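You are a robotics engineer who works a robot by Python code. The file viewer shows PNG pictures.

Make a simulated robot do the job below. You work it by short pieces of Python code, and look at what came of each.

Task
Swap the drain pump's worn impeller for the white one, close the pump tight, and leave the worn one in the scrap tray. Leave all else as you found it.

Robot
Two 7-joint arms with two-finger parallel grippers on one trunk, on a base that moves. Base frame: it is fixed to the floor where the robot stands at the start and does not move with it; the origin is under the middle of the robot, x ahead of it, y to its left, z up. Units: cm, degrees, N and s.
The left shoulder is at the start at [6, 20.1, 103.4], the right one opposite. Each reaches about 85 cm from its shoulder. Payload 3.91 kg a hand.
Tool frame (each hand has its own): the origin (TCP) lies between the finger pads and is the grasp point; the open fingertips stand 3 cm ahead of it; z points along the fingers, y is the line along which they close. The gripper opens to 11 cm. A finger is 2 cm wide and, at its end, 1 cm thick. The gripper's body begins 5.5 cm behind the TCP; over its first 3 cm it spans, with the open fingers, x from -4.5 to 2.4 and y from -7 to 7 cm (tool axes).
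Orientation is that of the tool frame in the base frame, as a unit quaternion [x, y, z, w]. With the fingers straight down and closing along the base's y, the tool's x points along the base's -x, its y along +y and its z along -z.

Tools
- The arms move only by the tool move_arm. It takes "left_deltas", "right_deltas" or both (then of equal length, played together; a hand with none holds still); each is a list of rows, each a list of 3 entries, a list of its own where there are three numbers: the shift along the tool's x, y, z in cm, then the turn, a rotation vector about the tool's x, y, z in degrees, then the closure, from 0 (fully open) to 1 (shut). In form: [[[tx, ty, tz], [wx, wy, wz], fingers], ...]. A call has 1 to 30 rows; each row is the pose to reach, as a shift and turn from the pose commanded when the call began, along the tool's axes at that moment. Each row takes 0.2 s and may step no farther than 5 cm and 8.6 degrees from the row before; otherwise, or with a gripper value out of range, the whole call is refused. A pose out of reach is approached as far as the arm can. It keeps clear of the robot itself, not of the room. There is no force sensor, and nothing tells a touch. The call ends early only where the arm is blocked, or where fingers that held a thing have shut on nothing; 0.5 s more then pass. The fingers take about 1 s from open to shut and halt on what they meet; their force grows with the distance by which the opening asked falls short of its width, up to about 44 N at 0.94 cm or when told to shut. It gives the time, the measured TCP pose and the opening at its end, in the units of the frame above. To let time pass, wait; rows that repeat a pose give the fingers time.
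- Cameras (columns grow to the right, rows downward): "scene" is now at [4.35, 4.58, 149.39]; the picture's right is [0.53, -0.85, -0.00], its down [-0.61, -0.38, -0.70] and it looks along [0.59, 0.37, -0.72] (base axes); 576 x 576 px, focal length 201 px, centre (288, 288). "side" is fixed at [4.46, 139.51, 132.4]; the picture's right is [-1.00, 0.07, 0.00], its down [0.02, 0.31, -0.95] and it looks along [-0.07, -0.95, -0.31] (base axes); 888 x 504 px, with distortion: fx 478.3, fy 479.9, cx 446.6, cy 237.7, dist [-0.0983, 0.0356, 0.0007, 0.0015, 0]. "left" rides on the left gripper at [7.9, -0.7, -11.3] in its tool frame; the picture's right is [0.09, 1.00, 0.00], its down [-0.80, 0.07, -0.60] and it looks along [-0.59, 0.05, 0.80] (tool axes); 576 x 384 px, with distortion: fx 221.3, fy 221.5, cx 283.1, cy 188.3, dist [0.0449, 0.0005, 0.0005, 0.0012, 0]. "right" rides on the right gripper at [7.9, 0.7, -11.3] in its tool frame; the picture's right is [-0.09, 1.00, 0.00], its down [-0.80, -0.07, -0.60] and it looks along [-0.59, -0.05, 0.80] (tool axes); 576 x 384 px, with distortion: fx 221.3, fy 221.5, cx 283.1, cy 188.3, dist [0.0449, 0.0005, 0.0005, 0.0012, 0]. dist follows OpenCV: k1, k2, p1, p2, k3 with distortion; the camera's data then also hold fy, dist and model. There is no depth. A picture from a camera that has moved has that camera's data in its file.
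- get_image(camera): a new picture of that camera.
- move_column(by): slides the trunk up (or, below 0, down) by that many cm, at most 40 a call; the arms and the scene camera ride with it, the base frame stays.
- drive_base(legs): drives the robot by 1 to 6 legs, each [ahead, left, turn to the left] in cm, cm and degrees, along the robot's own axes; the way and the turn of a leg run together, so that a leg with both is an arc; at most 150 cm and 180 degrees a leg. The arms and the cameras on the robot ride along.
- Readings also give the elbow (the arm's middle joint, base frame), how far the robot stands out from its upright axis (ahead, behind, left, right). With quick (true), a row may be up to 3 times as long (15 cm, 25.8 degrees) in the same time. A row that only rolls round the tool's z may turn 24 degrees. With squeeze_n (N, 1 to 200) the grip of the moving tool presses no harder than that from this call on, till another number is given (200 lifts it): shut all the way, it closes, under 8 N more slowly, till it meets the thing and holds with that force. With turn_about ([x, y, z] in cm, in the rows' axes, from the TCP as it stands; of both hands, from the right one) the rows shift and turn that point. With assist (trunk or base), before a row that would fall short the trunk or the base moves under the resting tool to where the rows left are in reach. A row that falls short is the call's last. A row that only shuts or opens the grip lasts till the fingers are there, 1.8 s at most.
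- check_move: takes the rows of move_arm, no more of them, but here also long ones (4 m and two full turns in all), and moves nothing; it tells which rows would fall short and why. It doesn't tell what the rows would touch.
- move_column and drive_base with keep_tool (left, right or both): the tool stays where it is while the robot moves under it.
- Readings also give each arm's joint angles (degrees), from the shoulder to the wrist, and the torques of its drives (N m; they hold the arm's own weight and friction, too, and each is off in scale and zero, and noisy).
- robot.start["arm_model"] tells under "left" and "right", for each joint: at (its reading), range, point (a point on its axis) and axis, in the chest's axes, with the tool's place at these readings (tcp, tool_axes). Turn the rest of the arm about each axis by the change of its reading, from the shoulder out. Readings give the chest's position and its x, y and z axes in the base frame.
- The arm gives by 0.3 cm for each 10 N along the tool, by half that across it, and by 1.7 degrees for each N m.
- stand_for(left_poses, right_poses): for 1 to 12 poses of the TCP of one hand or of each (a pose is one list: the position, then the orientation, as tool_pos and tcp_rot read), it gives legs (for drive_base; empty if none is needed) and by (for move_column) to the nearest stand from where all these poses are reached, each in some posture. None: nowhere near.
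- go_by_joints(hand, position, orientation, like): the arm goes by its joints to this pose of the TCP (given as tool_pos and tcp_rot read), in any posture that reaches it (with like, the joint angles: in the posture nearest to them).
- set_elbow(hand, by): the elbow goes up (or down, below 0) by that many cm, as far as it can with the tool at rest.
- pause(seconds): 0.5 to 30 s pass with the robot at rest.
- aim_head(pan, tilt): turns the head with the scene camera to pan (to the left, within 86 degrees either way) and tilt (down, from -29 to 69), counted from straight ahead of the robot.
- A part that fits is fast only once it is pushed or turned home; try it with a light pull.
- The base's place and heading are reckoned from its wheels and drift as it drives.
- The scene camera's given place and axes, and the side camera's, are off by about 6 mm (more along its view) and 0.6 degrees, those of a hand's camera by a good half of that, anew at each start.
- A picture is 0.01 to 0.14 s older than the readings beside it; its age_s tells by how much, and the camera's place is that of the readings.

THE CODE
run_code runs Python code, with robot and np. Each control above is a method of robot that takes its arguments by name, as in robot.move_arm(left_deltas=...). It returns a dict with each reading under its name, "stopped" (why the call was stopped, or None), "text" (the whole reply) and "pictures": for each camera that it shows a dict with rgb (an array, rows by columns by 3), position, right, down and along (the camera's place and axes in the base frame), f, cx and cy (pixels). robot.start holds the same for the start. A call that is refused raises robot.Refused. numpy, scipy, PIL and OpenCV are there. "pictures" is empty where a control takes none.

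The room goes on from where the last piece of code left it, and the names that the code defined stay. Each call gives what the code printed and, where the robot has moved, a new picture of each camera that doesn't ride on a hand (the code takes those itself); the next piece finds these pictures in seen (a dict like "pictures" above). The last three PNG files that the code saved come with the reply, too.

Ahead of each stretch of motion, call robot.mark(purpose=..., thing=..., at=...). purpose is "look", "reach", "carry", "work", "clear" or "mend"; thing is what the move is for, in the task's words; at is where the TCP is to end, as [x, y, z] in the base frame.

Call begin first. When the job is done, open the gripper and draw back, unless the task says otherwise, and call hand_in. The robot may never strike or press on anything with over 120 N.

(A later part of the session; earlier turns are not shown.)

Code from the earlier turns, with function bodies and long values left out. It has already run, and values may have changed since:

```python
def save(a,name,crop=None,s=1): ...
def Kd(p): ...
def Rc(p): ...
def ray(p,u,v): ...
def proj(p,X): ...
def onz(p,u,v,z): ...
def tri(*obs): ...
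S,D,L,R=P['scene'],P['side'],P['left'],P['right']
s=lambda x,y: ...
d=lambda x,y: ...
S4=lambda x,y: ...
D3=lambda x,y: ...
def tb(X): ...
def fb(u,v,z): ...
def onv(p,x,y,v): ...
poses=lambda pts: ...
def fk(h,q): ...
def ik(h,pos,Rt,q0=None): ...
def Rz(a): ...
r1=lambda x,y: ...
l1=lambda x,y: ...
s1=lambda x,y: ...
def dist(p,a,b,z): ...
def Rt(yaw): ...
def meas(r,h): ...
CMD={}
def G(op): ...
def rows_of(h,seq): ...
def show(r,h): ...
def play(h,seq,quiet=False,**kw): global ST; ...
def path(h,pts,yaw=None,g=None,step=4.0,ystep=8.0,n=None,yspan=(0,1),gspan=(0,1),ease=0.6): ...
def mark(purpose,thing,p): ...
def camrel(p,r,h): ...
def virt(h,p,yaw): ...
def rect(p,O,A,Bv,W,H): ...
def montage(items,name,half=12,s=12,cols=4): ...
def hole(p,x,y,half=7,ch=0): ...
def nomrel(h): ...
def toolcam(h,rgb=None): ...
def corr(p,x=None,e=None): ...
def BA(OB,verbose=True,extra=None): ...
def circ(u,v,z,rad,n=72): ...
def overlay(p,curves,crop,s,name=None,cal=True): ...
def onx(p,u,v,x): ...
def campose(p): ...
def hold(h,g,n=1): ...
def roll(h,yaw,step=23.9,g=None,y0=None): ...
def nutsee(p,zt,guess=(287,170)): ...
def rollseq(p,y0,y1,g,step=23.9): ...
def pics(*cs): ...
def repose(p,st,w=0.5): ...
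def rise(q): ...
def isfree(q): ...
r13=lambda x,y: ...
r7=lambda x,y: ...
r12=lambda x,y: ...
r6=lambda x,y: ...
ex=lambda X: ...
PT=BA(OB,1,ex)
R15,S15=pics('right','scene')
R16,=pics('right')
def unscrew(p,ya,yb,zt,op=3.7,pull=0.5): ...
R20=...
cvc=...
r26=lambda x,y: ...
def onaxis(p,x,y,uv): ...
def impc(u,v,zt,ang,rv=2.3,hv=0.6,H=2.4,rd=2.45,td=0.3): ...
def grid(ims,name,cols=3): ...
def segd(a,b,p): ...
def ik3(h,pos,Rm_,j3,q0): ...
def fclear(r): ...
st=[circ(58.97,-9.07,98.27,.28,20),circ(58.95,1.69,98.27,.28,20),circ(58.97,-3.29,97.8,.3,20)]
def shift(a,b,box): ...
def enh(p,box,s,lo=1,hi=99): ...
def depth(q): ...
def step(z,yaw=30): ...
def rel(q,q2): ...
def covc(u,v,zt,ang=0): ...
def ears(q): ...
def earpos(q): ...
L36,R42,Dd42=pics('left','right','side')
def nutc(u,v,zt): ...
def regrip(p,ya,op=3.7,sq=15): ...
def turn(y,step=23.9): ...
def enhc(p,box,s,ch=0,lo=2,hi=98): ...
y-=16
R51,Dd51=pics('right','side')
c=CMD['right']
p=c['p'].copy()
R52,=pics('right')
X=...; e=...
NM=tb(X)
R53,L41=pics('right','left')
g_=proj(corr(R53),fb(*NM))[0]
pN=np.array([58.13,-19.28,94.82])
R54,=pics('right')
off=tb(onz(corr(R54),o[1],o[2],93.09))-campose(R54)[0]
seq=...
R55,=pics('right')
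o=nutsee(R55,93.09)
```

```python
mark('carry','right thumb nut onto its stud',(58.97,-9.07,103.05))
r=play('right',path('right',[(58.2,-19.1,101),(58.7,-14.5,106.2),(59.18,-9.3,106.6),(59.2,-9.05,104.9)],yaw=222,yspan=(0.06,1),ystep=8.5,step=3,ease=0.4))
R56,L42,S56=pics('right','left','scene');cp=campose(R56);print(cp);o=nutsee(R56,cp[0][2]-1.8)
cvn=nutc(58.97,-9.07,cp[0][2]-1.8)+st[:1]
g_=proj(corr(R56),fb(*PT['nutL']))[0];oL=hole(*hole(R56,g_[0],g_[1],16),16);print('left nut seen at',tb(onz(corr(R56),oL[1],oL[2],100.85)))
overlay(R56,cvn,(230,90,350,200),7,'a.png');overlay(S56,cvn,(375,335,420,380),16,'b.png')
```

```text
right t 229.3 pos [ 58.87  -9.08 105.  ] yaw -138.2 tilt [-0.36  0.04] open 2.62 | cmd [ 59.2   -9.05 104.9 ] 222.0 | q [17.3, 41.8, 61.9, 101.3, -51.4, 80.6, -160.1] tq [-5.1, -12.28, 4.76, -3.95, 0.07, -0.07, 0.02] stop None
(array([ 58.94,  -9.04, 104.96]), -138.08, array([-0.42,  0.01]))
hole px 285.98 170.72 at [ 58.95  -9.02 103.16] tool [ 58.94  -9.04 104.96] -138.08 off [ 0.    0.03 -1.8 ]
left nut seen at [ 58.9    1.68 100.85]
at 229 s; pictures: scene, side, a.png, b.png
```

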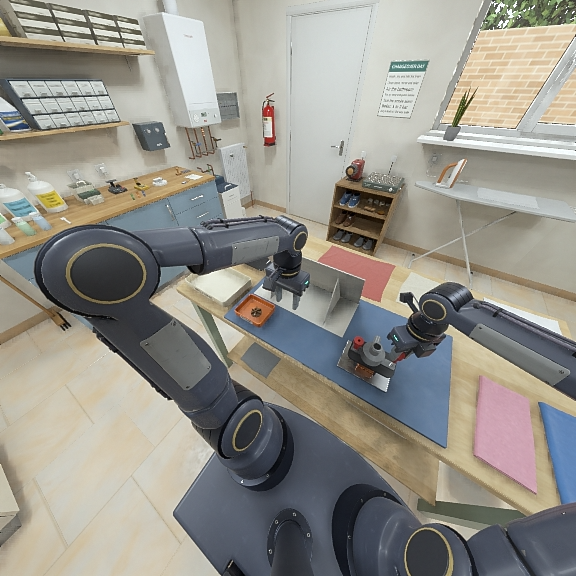

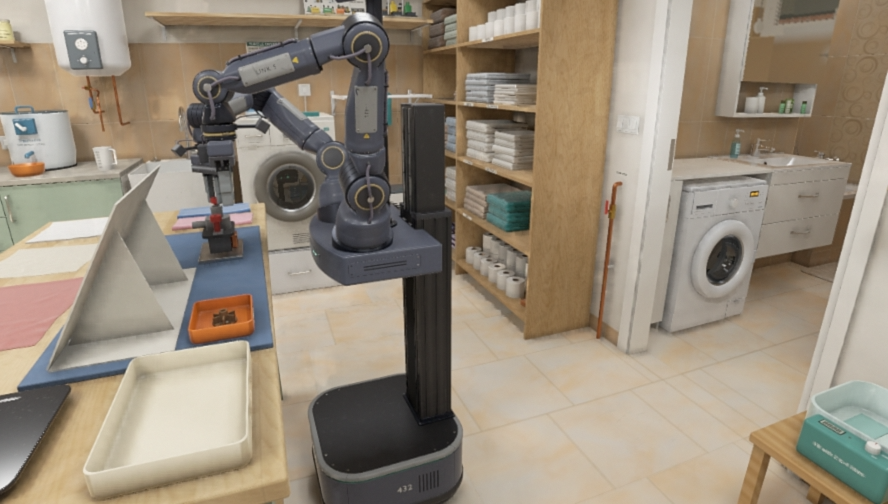

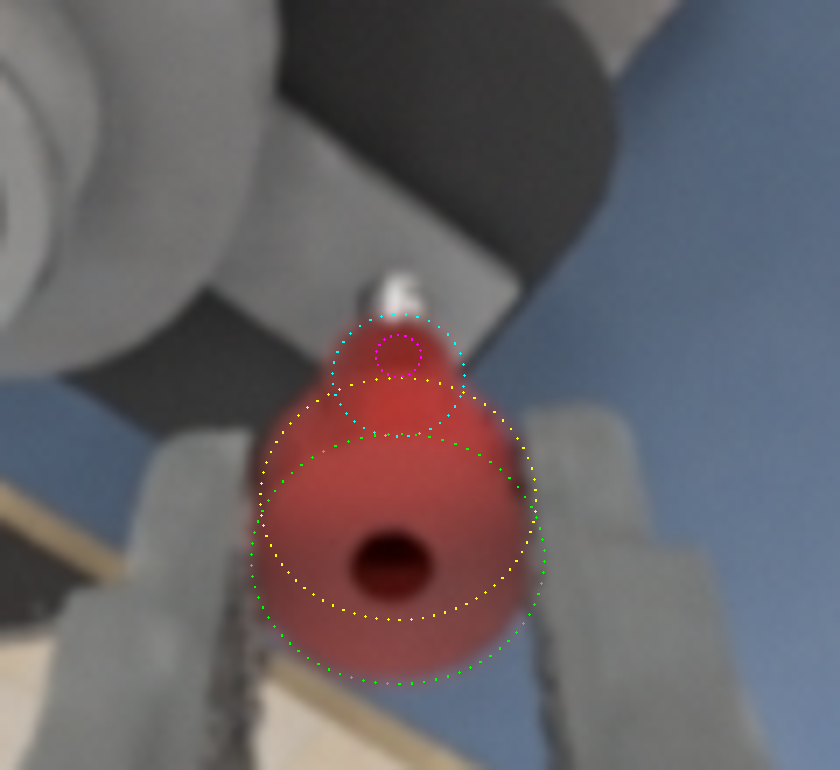

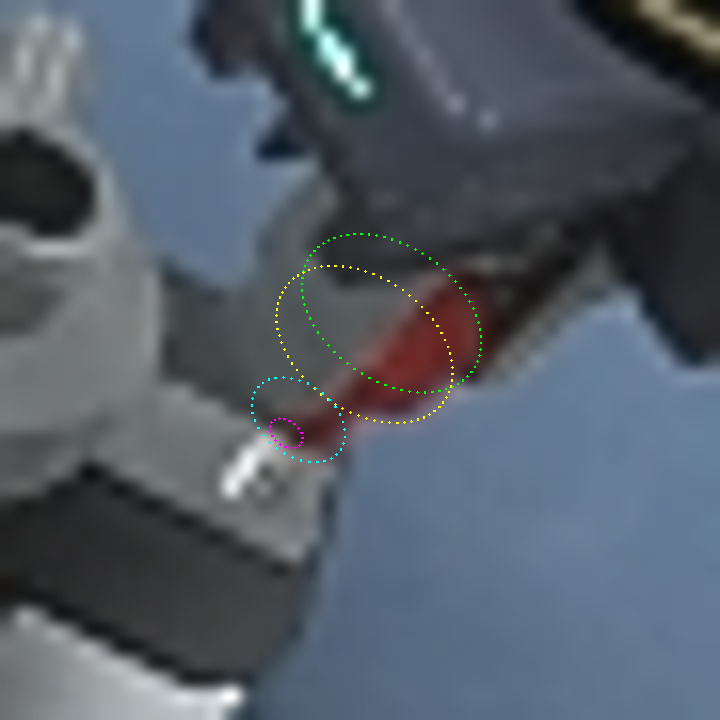

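```python
xy=np.array([59.22,-9.08])
r=play('right',[(np.r_[xy,z],222,1.0) for z in (104.7,104.45,104.2,103.95,103.7)])
R57,=pics('right');cp=campose(R57);print(cp,hole(R57,286,170.5,11)[1:])
assert cp[0][2]<103.98
r=play('right',[(np.r_[xy,z],222,1.0) for z in (103.3,103.0,102.78)])
R58,=pics('right');cp=campose(R58);print(cp,hole(R58,286,170.5,11)[1:]);rise(R58)
assert cp[0][2]<103.3
mark('work','screw the right thumb nut down',(58.97,-9.07,102.7))
p=np.r_[xy,102.74]
r=play('right',[(p,214,1.0)]+rollseq(p,214,-114,1.0)+[(p+[0,0,.25],-122,1.0),(p+[0,0,.45],-130,1.0)])
R59,=pics('right');print(campose(R59),hole(R59,286,170.5,11)[1:]);rise(R59)
overlay(R59,nutc(58.97,-9.07,101.15),(80,0,400,220),3.5,'a.png')
```

```text
right t 230.4 pos [ 58.87  -9.14 103.98] yaw -138.3 tilt [-0.36  0.04] open 2.62 | cmd [ 59.22  -9.08 103.7 ] 222.0 | q [17.4, 42.6, 61.0, 102.2, -52.4, 79.2, -159.4] tq [-4.19, -10.02, 3.26, -3.4, -0.21, -0.31, -0.07] stop None
(array([ 58.83,  -9.1 , 103.93]), -138.26, array([-0.39,  0.06])) (np.float64(285.9892495972794), np.float64(170.69991721854305))
right t 231.3 pos [ 58.87  -9.22 102.89] yaw -138.2 tilt [-0.47  0.02] open 2.62 | cmd [ 59.22  -9.08 102.78] 222.0 | q [17.5, 43.4, 60.2, 102.9, -53.2, 78.2, -159.1] tq [-4.85, -10.13, 3.26, -4.33, -0.48, -0.52, -0.05] stop None
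(array([ 58.91,  -9.15, 102.97]), -138.11, array([-0.53, -0.  ])) (np.float64(285.9055098974903), np.float64(170.84356221279603))
left nut px [120.25  60.13] rise 0.34224843911781616
right t 235.1 pos [ 58.99  -9.1  102.8 ] yaw -130.2 tilt [-0.16 -0.28] open 2.61 | cmd [ 59.22  -9.08 103.19] -130.0 | q [-32.6, 28.6, -10.4, 103.3, -16.2, 57.9, 163.0] tq [-6.09, -12.88, 2.09, -9.0, 0.09, -0.23, -0.01] stop None
(array([ 58.98,  -9.13, 102.91]), -130.17, array([-0.2 , -0.33])) (np.float64(285.9287700583516), np.float64(170.81227206418671))
left nut px [128.47  32.03] rise 0.409370651116807
at 235 s; pictures: scene, side, a.png
```

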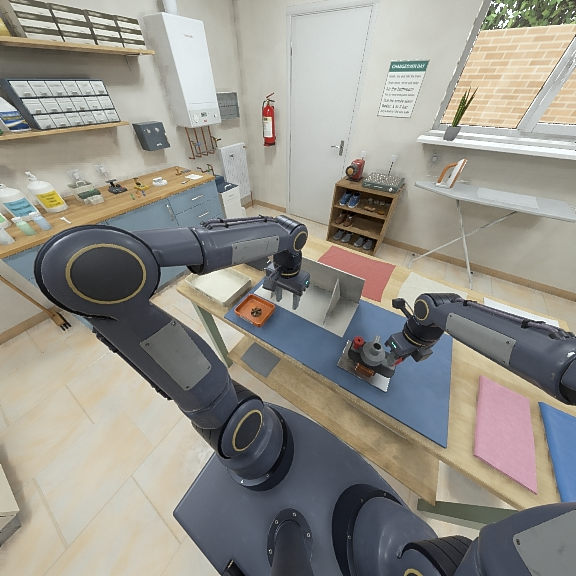

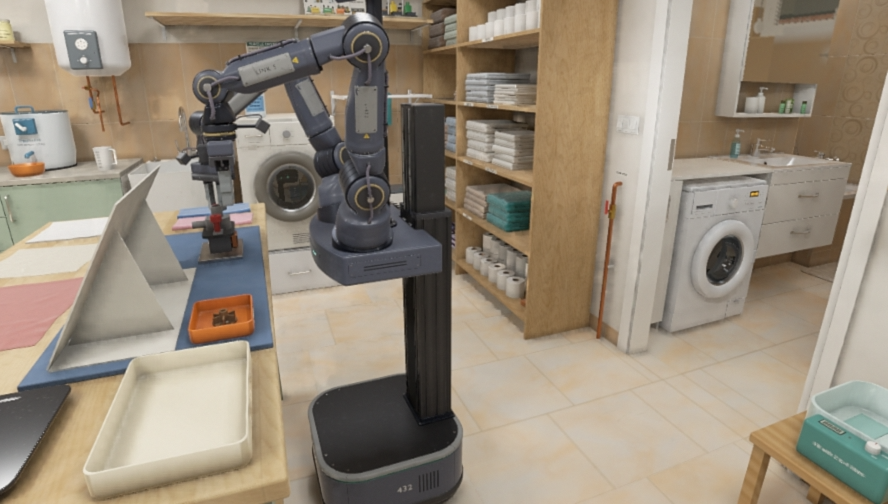

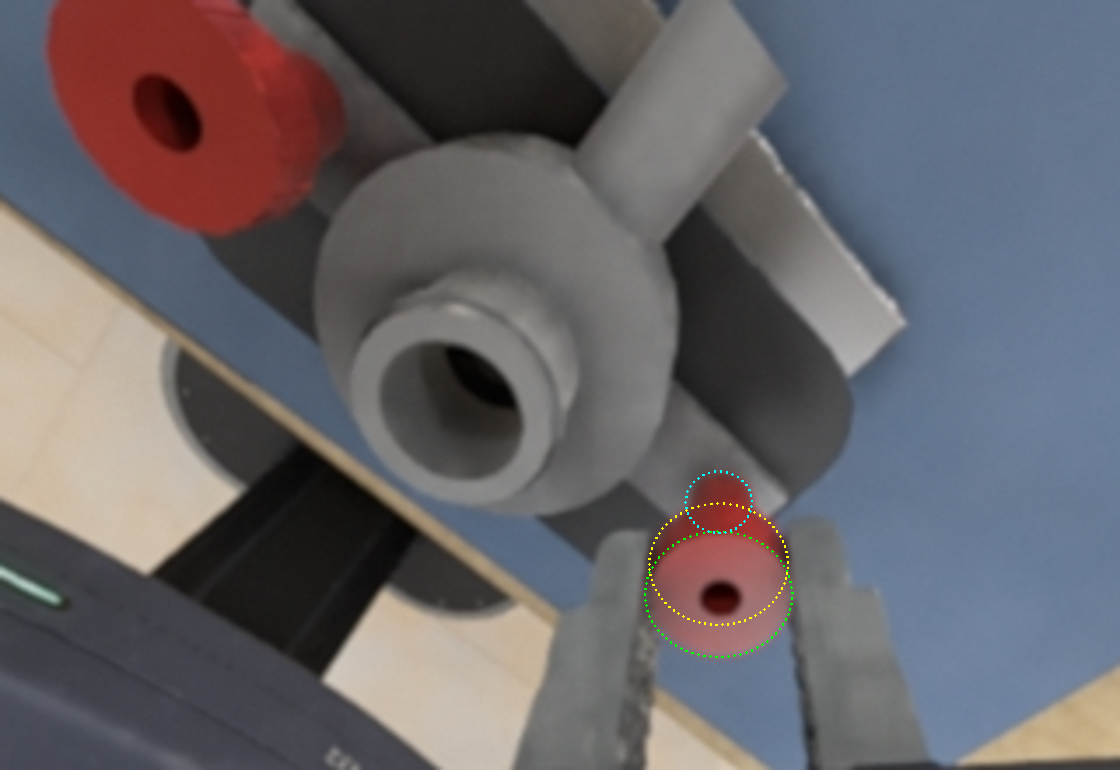

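```python
degR=352
for z in (102.84,102.74,102.65):
    regrip((59.2,-9.09,z),222);q,=pics('right');nutsee(q,z-1.72)
    tq=turn(-130);degR+=352
    q,dd=pics('right','side');nutsee(q,z-1.8);rise(q);print('== deg',degR,'tq',tq,'plate',shift(Dd42,dd,(195,238,246,266)))
    if abs(tq)>0.12: break
R60=q
```

```text
right t 240.0 pos [ 59.01  -9.09 102.91] yaw -137.9 tilt [-0.25  0.06] open 2.69 | cmd [ 59.2   -9.09 102.84] 222.0 | q [17.7, 43.5, 60.5, 103.1, -53.6, 78.0, -159.1] tq [-5.22, -12.0, 4.37, -4.6, -0.22, 0.26, -0.06] stop None
hole px 286.01 171.76 at [ 58.96  -9.11 101.12] tool [ 59.02  -9.09 102.92] -137.88 off [-0.06 -0.02 -1.8 ]
right t 243.6 pos [ 59.05  -9.1  102.75] yaw -129.8 tilt [-0.17  0.19] open 2.69 | cmd [ 59.2   -9.09 102.84] -130.0 | q [-31.9, 28.6, -9.9, 103.2, -16.1, 57.6, 162.5] tq [-4.08, -11.19, 1.45, -6.88, -0.31, 0.07, -0.09] stop None
hole px 286.04 171.65 at [ 59.    -9.06 101.04] tool [ 59.01  -9.07 102.77] -129.89 off [-0.01  0.01 -1.73]
left nut px [129.01  34.95] rise 0.07461968124561295
== deg 704 tq -0.09 plate (array([0.22, 0.16]), 0.97)
right t 248.7 pos [ 59.03  -9.11 102.79] yaw -137.8 tilt [-0.22 -0.05] open 2.72 | cmd [ 59.2   -9.09 102.74] 222.0 | q [17.9, 43.8, 61.0, 103.2, -54.1, 78.4, -158.9] tq [-5.03, -12.79, 4.48, -4.4, -0.33, 0.21, 0.02] stop None
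hole px 285.98 170.79 at [ 59.03  -9.07 101.02] tool [ 59.04  -9.09 102.84] -137.78 off [-0.    0.01 -1.82]
right t 252.7 pos [ 58.83  -9.16 102.81] yaw -130.1 tilt [-0.14  0.08] open 2.71 | cmd [ 59.2   -9.09 102.74] -130.0 | q [-31.9, 28.7, -9.9, 103.4, -16.2, 57.4, 162.7] tq [-5.04, -12.77, 1.34, -7.52, -0.25, 0.07, -0.06] stop None
hole px 285.98 170.85 at [ 58.84  -9.13 100.94] tool [ 58.85  -9.14 102.78] -130.1 off [-0.02  0.01 -1.84]
left nut px [127.83  34.97] rise -0.017817996943135576
== deg 1056 tq -0.06 plate (array([0.27, 0.18]), 0.969)
right t 258.6 pos [ 58.97  -9.13 102.95] yaw -138.0 tilt [-0.14  0.09] open 2.69 | cmd [ 59.2   -9.09 102.65] 222.0 | q [18.0, 43.6, 60.9, 103.3, -53.9, 78.0, -158.8] tq [-4.64, -12.11, 4.33, -4.72, -0.16, 0.3, -0.07] stop None
hole px 286.00 169.84 at [ 58.96  -9.11 100.93] tool [ 58.98  -9.12 102.9 ] -137.98 off [-0.01  0.01 -1.97]
right t 262.0 pos [ 58.98  -9.11 102.79] yaw -130.1 tilt [-0.36  0.02] open 2.68 | cmd [ 59.2   -9.09 102.65] -130.0 | q [-32.1, 28.8, -10.1, 103.2, -16.0, 57.5, 162.4] tq [-4.36, -11.73, 0.88, -6.69, -0.05, -0.26, 0.02] stop None
hole px 286.03 170.19 at [ 58.95  -9.14 100.85] tool [ 58.98  -9.14 102.8 ] -130.04 off [-0.03 -0.   -1.95]
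left nut px [128.3   34.97] rise -0.08450550319595135
== deg 1408 tq 0.02 plate (array([0.22, 0.21]), 0.973)
at 262 s; pictures: scene, side
```

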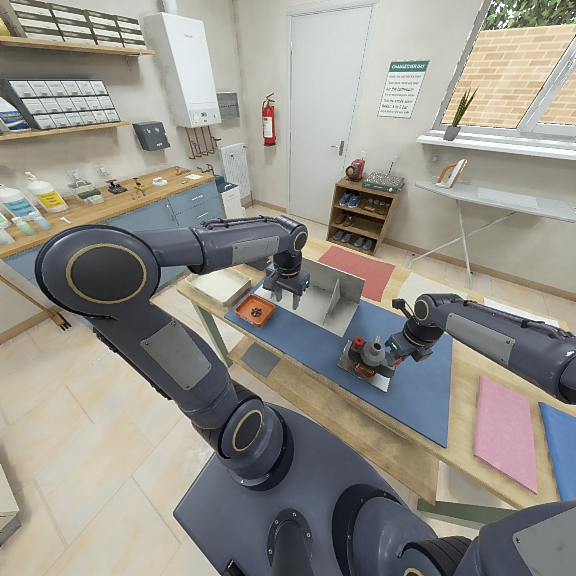

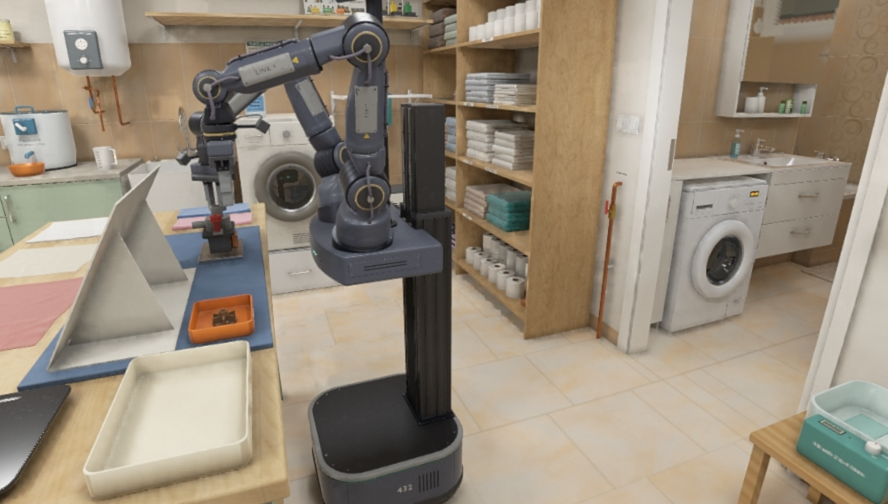

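```python
mark('work','tighten the right thumb nut',(58.97,-9.07,102.7))
regrip((59.2,-9.09,102.6),13,sq=32);y=13
q,=pics('right');nutsee(q,100.85);QS=[q];hits=0
for dy in (24,16,16,16,16,16):
    y-=dy;tq=turn(y,8.1 if dy<20 else 12.1);degR+=dy
    q,=pics('right');nutsee(q,100.85);QS.append(q);print('== deg',degR,'tq',tq)
    if tq>0.09 or hits: hits+=1
    if hits>=3: break
dd,=pics('side');print(shift(Dd42,dd,(195,238,246,266)))
```

```text
right t 265.9 pos [ 59.04  -9.08 102.83] yaw 13.1 tilt [-0.12 -0.11] open 2.65 | cmd [ 59.2   -9.09 102.6 ] 13.0 | q [-9.7, 29.8, 19.2, 103.2, -31.0, 62.2, 32.1] tq [-4.16, -9.64, 2.03, -5.32, -0.19, -0.07, -0.04] stop None
hole px 285.86 169.26 at [ 58.97  -9.08 100.85] tool [ 59.02  -9.05 102.8 ] 13.08 off [-0.05 -0.03 -1.95]
right t 266.7 pos [ 59.06  -9.14 102.84] yaw -11.1 tilt [-0.11  0.03] open 2.65 | cmd [ 59.2   -9.09 102.6 ] -11.0 | q [-13.7, 29.2, 13.8, 103.1, -28.4, 61.1, 54.0] tq [-4.45, -10.26, 1.61, -5.09, -0.03, -0.12, 0.03] stop None
hole px 286.17 169.34 at [ 59.02  -9.14 100.85] tool [ 59.05  -9.15 102.85] -11.12 off [-0.02  0.01 -2.  ]
== deg 1432 tq 0.03
right t 267.6 pos [ 59.05  -9.16 102.83] yaw -26.6 tilt [0. 0.] open 2.65 | cmd [ 59.2   -9.09 102.6 ] -27.0 | q [-15.1, 28.8, 12.0, 103.2, -27.3, 60.8, 68.7] tq [-4.18, -10.13, 1.38, -3.98, 0.08, 0.59, 0.14] stop None
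hole px 286.18 169.20 at [ 59.    -9.1  100.85] tool [ 59.07  -9.14 102.79] -26.56 off [-0.06  0.04 -1.94]
== deg 1448 tq 0.14
right t 268.4 pos [ 59.05  -9.17 102.83] yaw -42.4 tilt [-0.1   0.06] open 2.65 | cmd [ 59.2   -9.09 102.6 ] -43.0 | q [-17.8, 28.6, 8.5, 103.1, -25.5, 60.2, 82.9] tq [-3.96, -9.72, 1.15, -5.1, 0.22, 0.15, 0.33] stop None
hole px 286.06 169.20 at [ 59.04  -9.13 100.85] tool [ 59.09  -9.17 102.8 ] -42.36 off [-0.05  0.04 -1.95]
== deg 1464 tq 0.33
right t 269.2 pos [ 59.12  -9.25 102.76] yaw -58.7 tilt [-0.25  0.05] open 2.67 | cmd [ 59.2   -9.09 102.6 ] -59.0 | q [-20.4, 28.5, 4.9, 103.0, -23.6, 59.7, 97.5] tq [-4.11, -9.98, 1.66, -5.14, 0.05, -0.2, 0.09] stop None
hole px 285.90 168.99 at [ 59.04  -9.14 100.85] tool [ 59.1   -9.22 102.78] -58.65 off [-0.06  0.07 -1.93]
== deg 1480 tq 0.09
(array([0.23, 0.2 ]), 0.969)
at 269 s; pictures: scene, side
```

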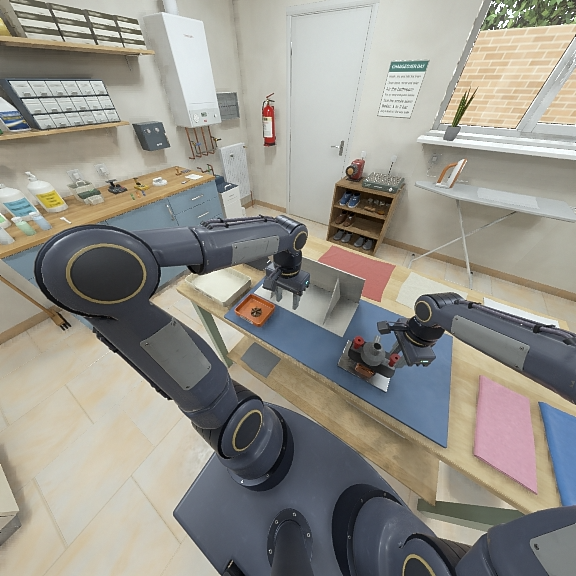

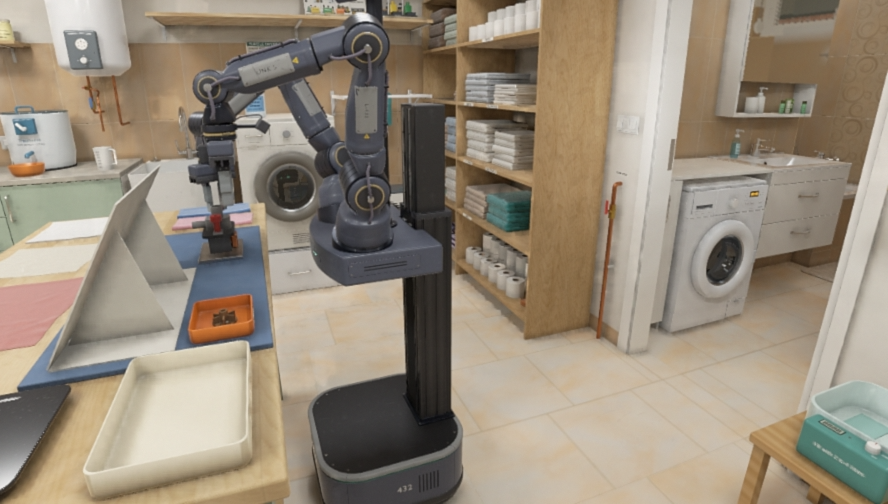

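```python
c=CMD['right'];p=c['p'].copy()
r=play('right',[(p+[0,0,0.42],y,1.0)])
R61,=pics('right');nutsee(R61,100.85);print('background shift',shift(QS[-1],R61,(225,20,400,125)))
mark('clear','right thumb nut',(52,-17,115))
r=play('right',[(p+[0,0,.1],y,G(3.9))]*2,quiet=True)
r=play('right',path('right',[(59.2,-9.1,107.3)],yaw=y+16,step=2.5,ystep=8.4,ease=0.3))
R62,=pics('right')
r=play('right',path('right',[(57.5,-11,111.5),(52,-17,115)],yaw=0,g=0.0,step=3,ystep=8.4))
R63,L63,S63,D63=pics('right','left','scene','side')
fin=nutc(58.97,-9.07,100.85)+nutc(58.95,1.69,100.85)+cvc[:3]
overlay(R63,fin,(240,70,500,220),4.5,'a.png')
grid([overlay(q,[],(185,190,255,265),8) for q in (D,D63)],'b.png',2)
overlay(R62,[],(220,0,480,200),4,'c.png')
for k in('nutR','nutL'):
    obs=[]
    for q,hf in ((R62,14),(R63,8),(L63,8),(S63,3)):
        g_=proj(corr(q),fb(*PT[k]))[0]
        if 10<g_[0]<566 and g_[1]>10:
            o=hole(*hole(q,g_[0],g_[1],hf),hf);obs.append((corr(q),o[1],o[2]))
    X,e=tri(*obs);print(k,tb(X),e,'was',PT[k])
```

```text
right t 269.6 pos [ 59.12  -9.25 102.76] yaw -58.7 tilt [-0.34  0.12] open 2.67 | cmd [ 59.2   -9.09 103.02] -59.0 | q [-20.5, 28.4, 4.9, 103.1, -23.6, 59.7, 97.5] tq [-5.53, -14.08, 2.19, -7.52, -0.11, 0.35, 0.05] stop None
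hole px 285.89 168.97 at [ 59.04  -9.14 100.85] tool [ 59.11  -9.22 102.79] -58.66 off [-0.07  0.08 -1.94]
background shift (array([ 0.02, -0.  ]), 0.999)
right t 271.5 pos [ 58.95  -9.21 107.45] yaw -43.1 tilt [-0.18  0.37] open 3.89 | cmd [ 59.2  -9.1 107.3] -43.0 | q [-19.5, 24.8, 8.9, 99.0, -22.8, 67.9, 81.6] tq [-4.58, -9.59, 1.88, -5.43, 0.01, 0.05, 0.02] stop None
right t 273.2 pos [ 51.99 -17.12 115.08] yaw 0.2 tilt [-0.3   0.28] open 10.99 | cmd [ 52. -17. 115.] 0.0 | q [-11.2, 3.7, 13.7, 105.7, -19.1, 80.1, 29.6] tq [-3.11, -4.95, 1.75, -6.45, -0.1, 0.15, 0.02] stop None
nutR [ 59.02  -9.11 100.69] [0.06 0.06 0.04] was [ 58.97  -9.07 100.85]
nutL [ 58.91   1.71 100.73] [0.05 0.11 0.13 0.03] was [ 58.95   1.69 100.85]
at 273 s; pictures: scene, side, a.png, b.png, c.png
```

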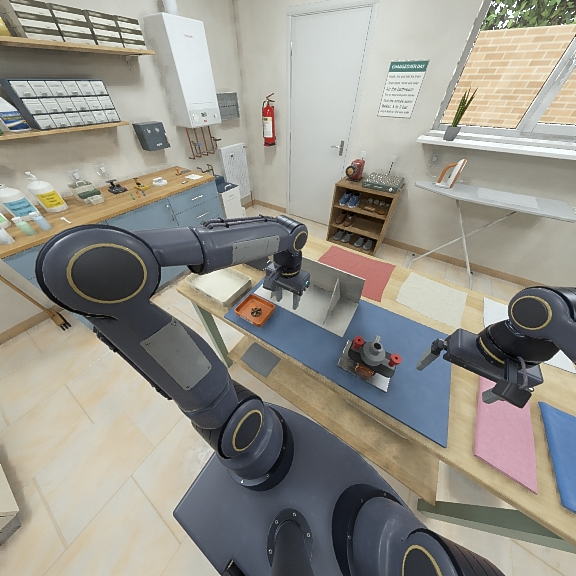

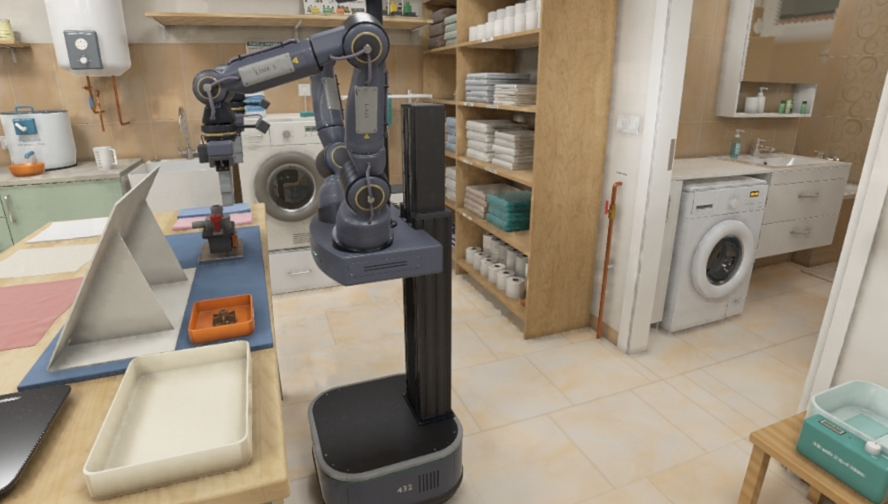

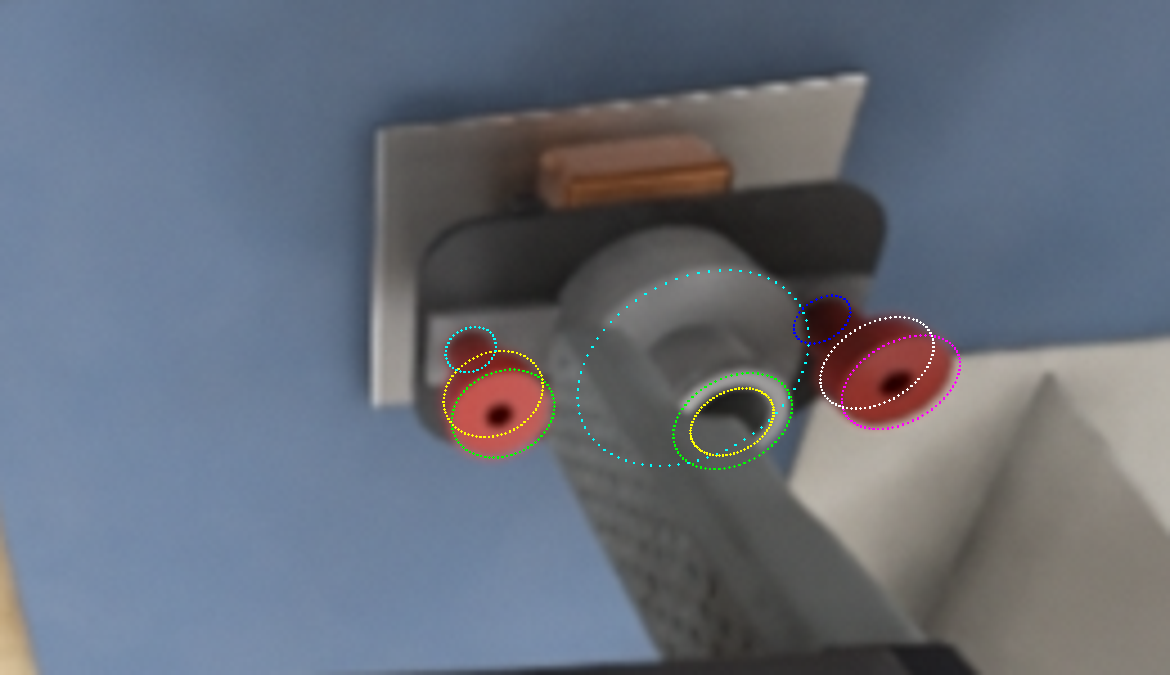

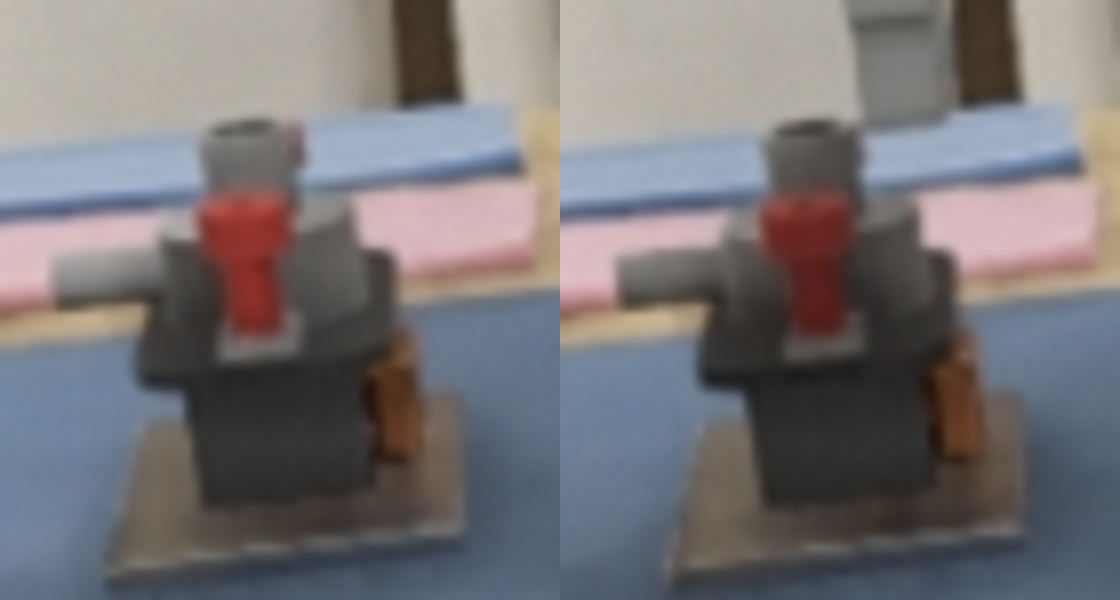

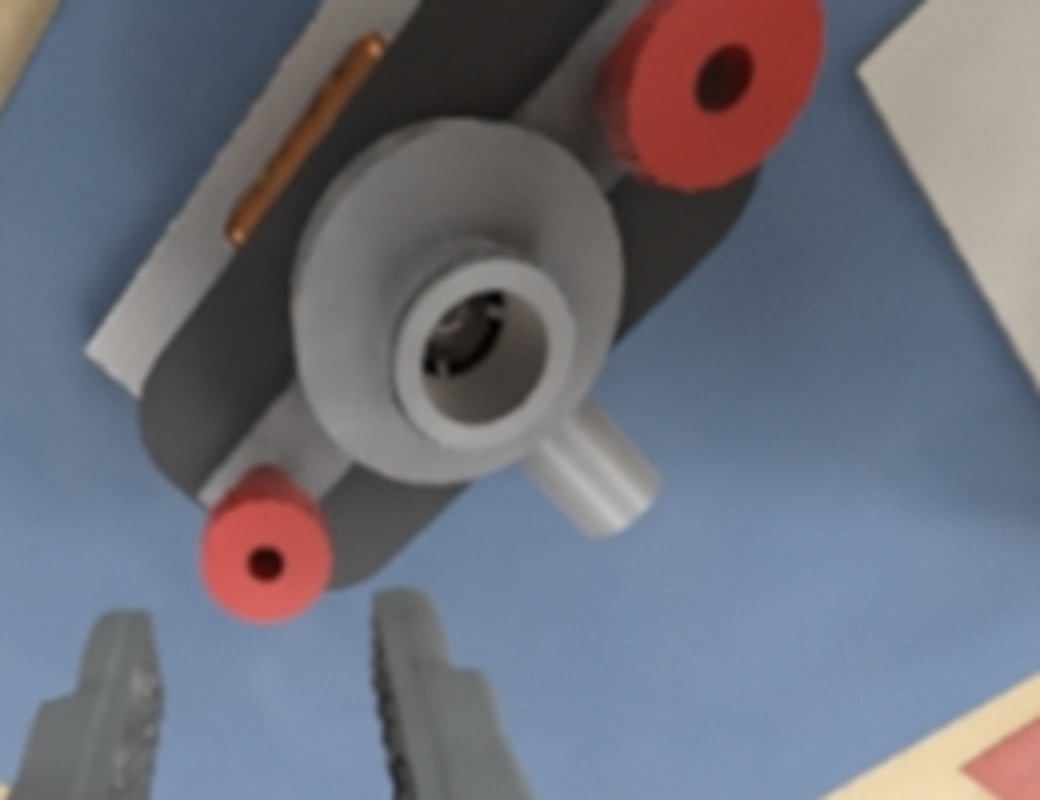

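```python
mark('clear','drain pump',CMD['left']['p'])
r=play('left',hold('left',0.0))
Df,Lf,Sf=pics('side','left','scene')
for n,b in dict(card=(45,230,185,372),tray=(186,322,258,346),cream=(80,350,255,500),pump=(195,238,246,266)).items(): print(n,shift(D,Df,b))
grid([overlay(q,[],(0,150,300,504),2) for q in (D,Df)],'a.png',2)
overlay(Lf,[],(0,0,576,240),2,'b.png')
```

```text
left t 274.1 pos [ 53.86  24.48 111.87] yaw -0.3 tilt [-0.23  0.04] open 10.96 | cmd [ 54.   24.5 112. ] 0.0 | q [-0.9, 2.6, 4.4, 106.3, -20.9, 74.4, 11.6] tq [-2.45, -6.25, 2.05, -5.68, 0.02, 0.04, 0.0] stop None
card (array([-0.02,  0.02]), 0.996)
tray (array([-0.14,  0.2 ]), 0.927)
cream (array([ 0.07, -0.01]), 0.998)
pump (array([ 0.12, -0.03]), 0.986)
at 274 s; pictures: scene, side, a.png, b.png
```

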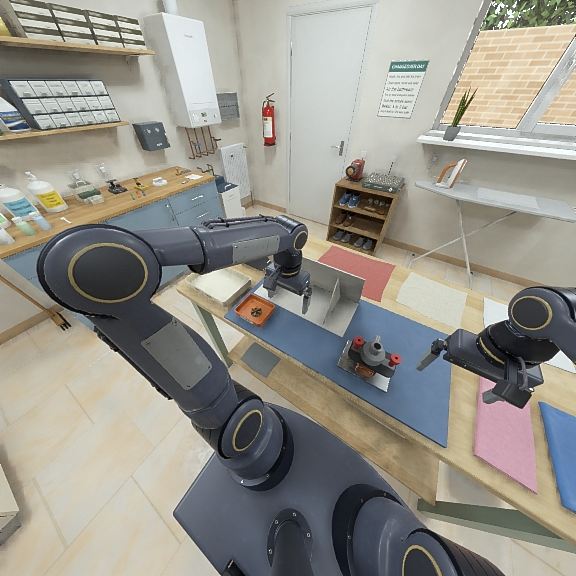

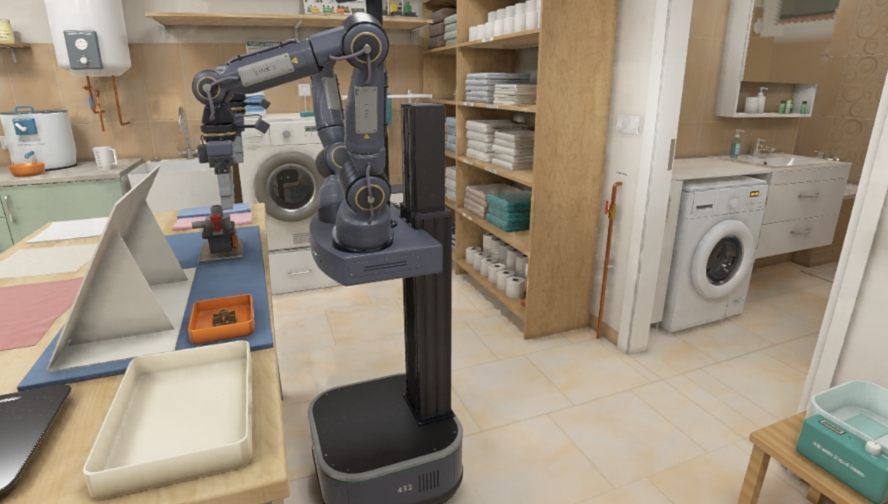

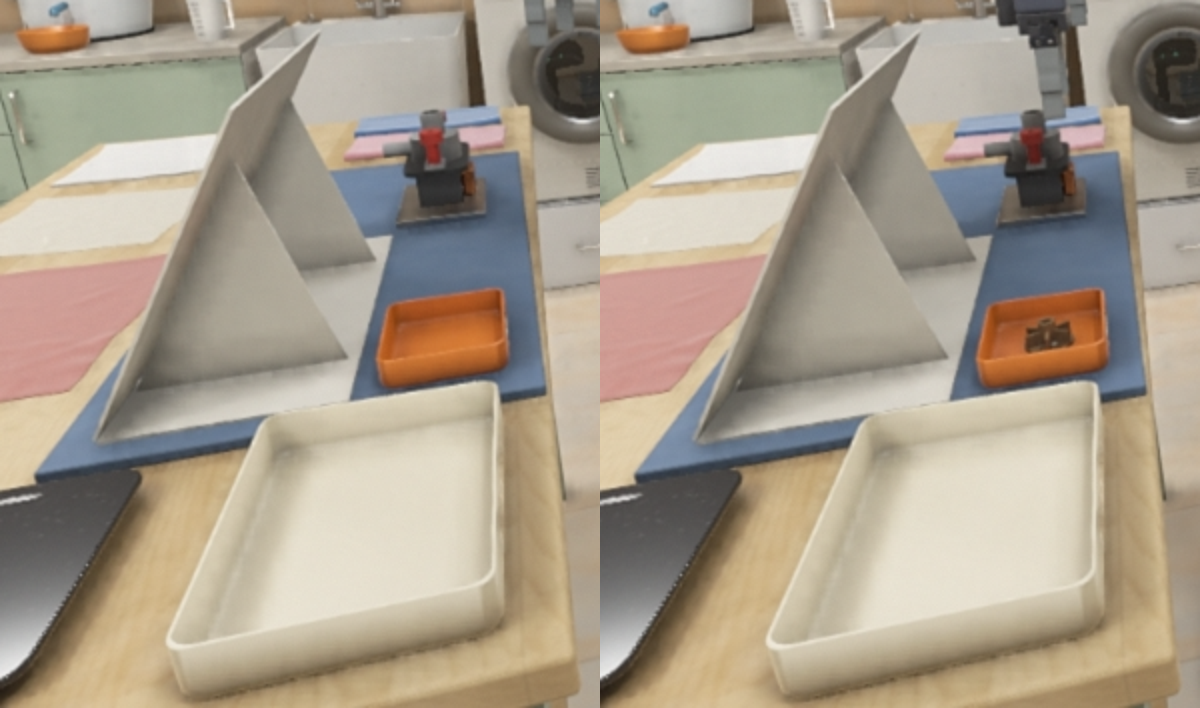

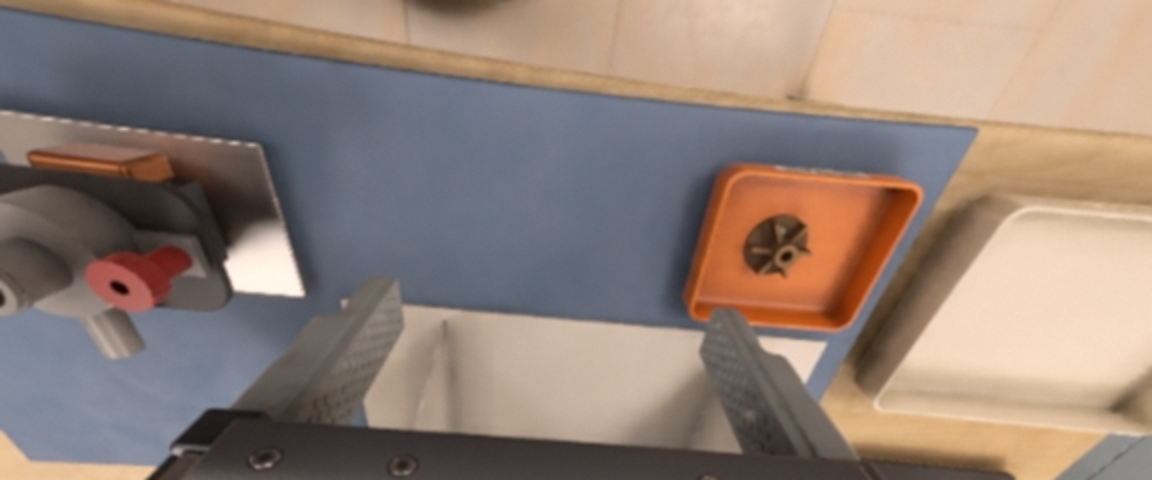

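Request:
hand_in()

```text
Handed in.
```

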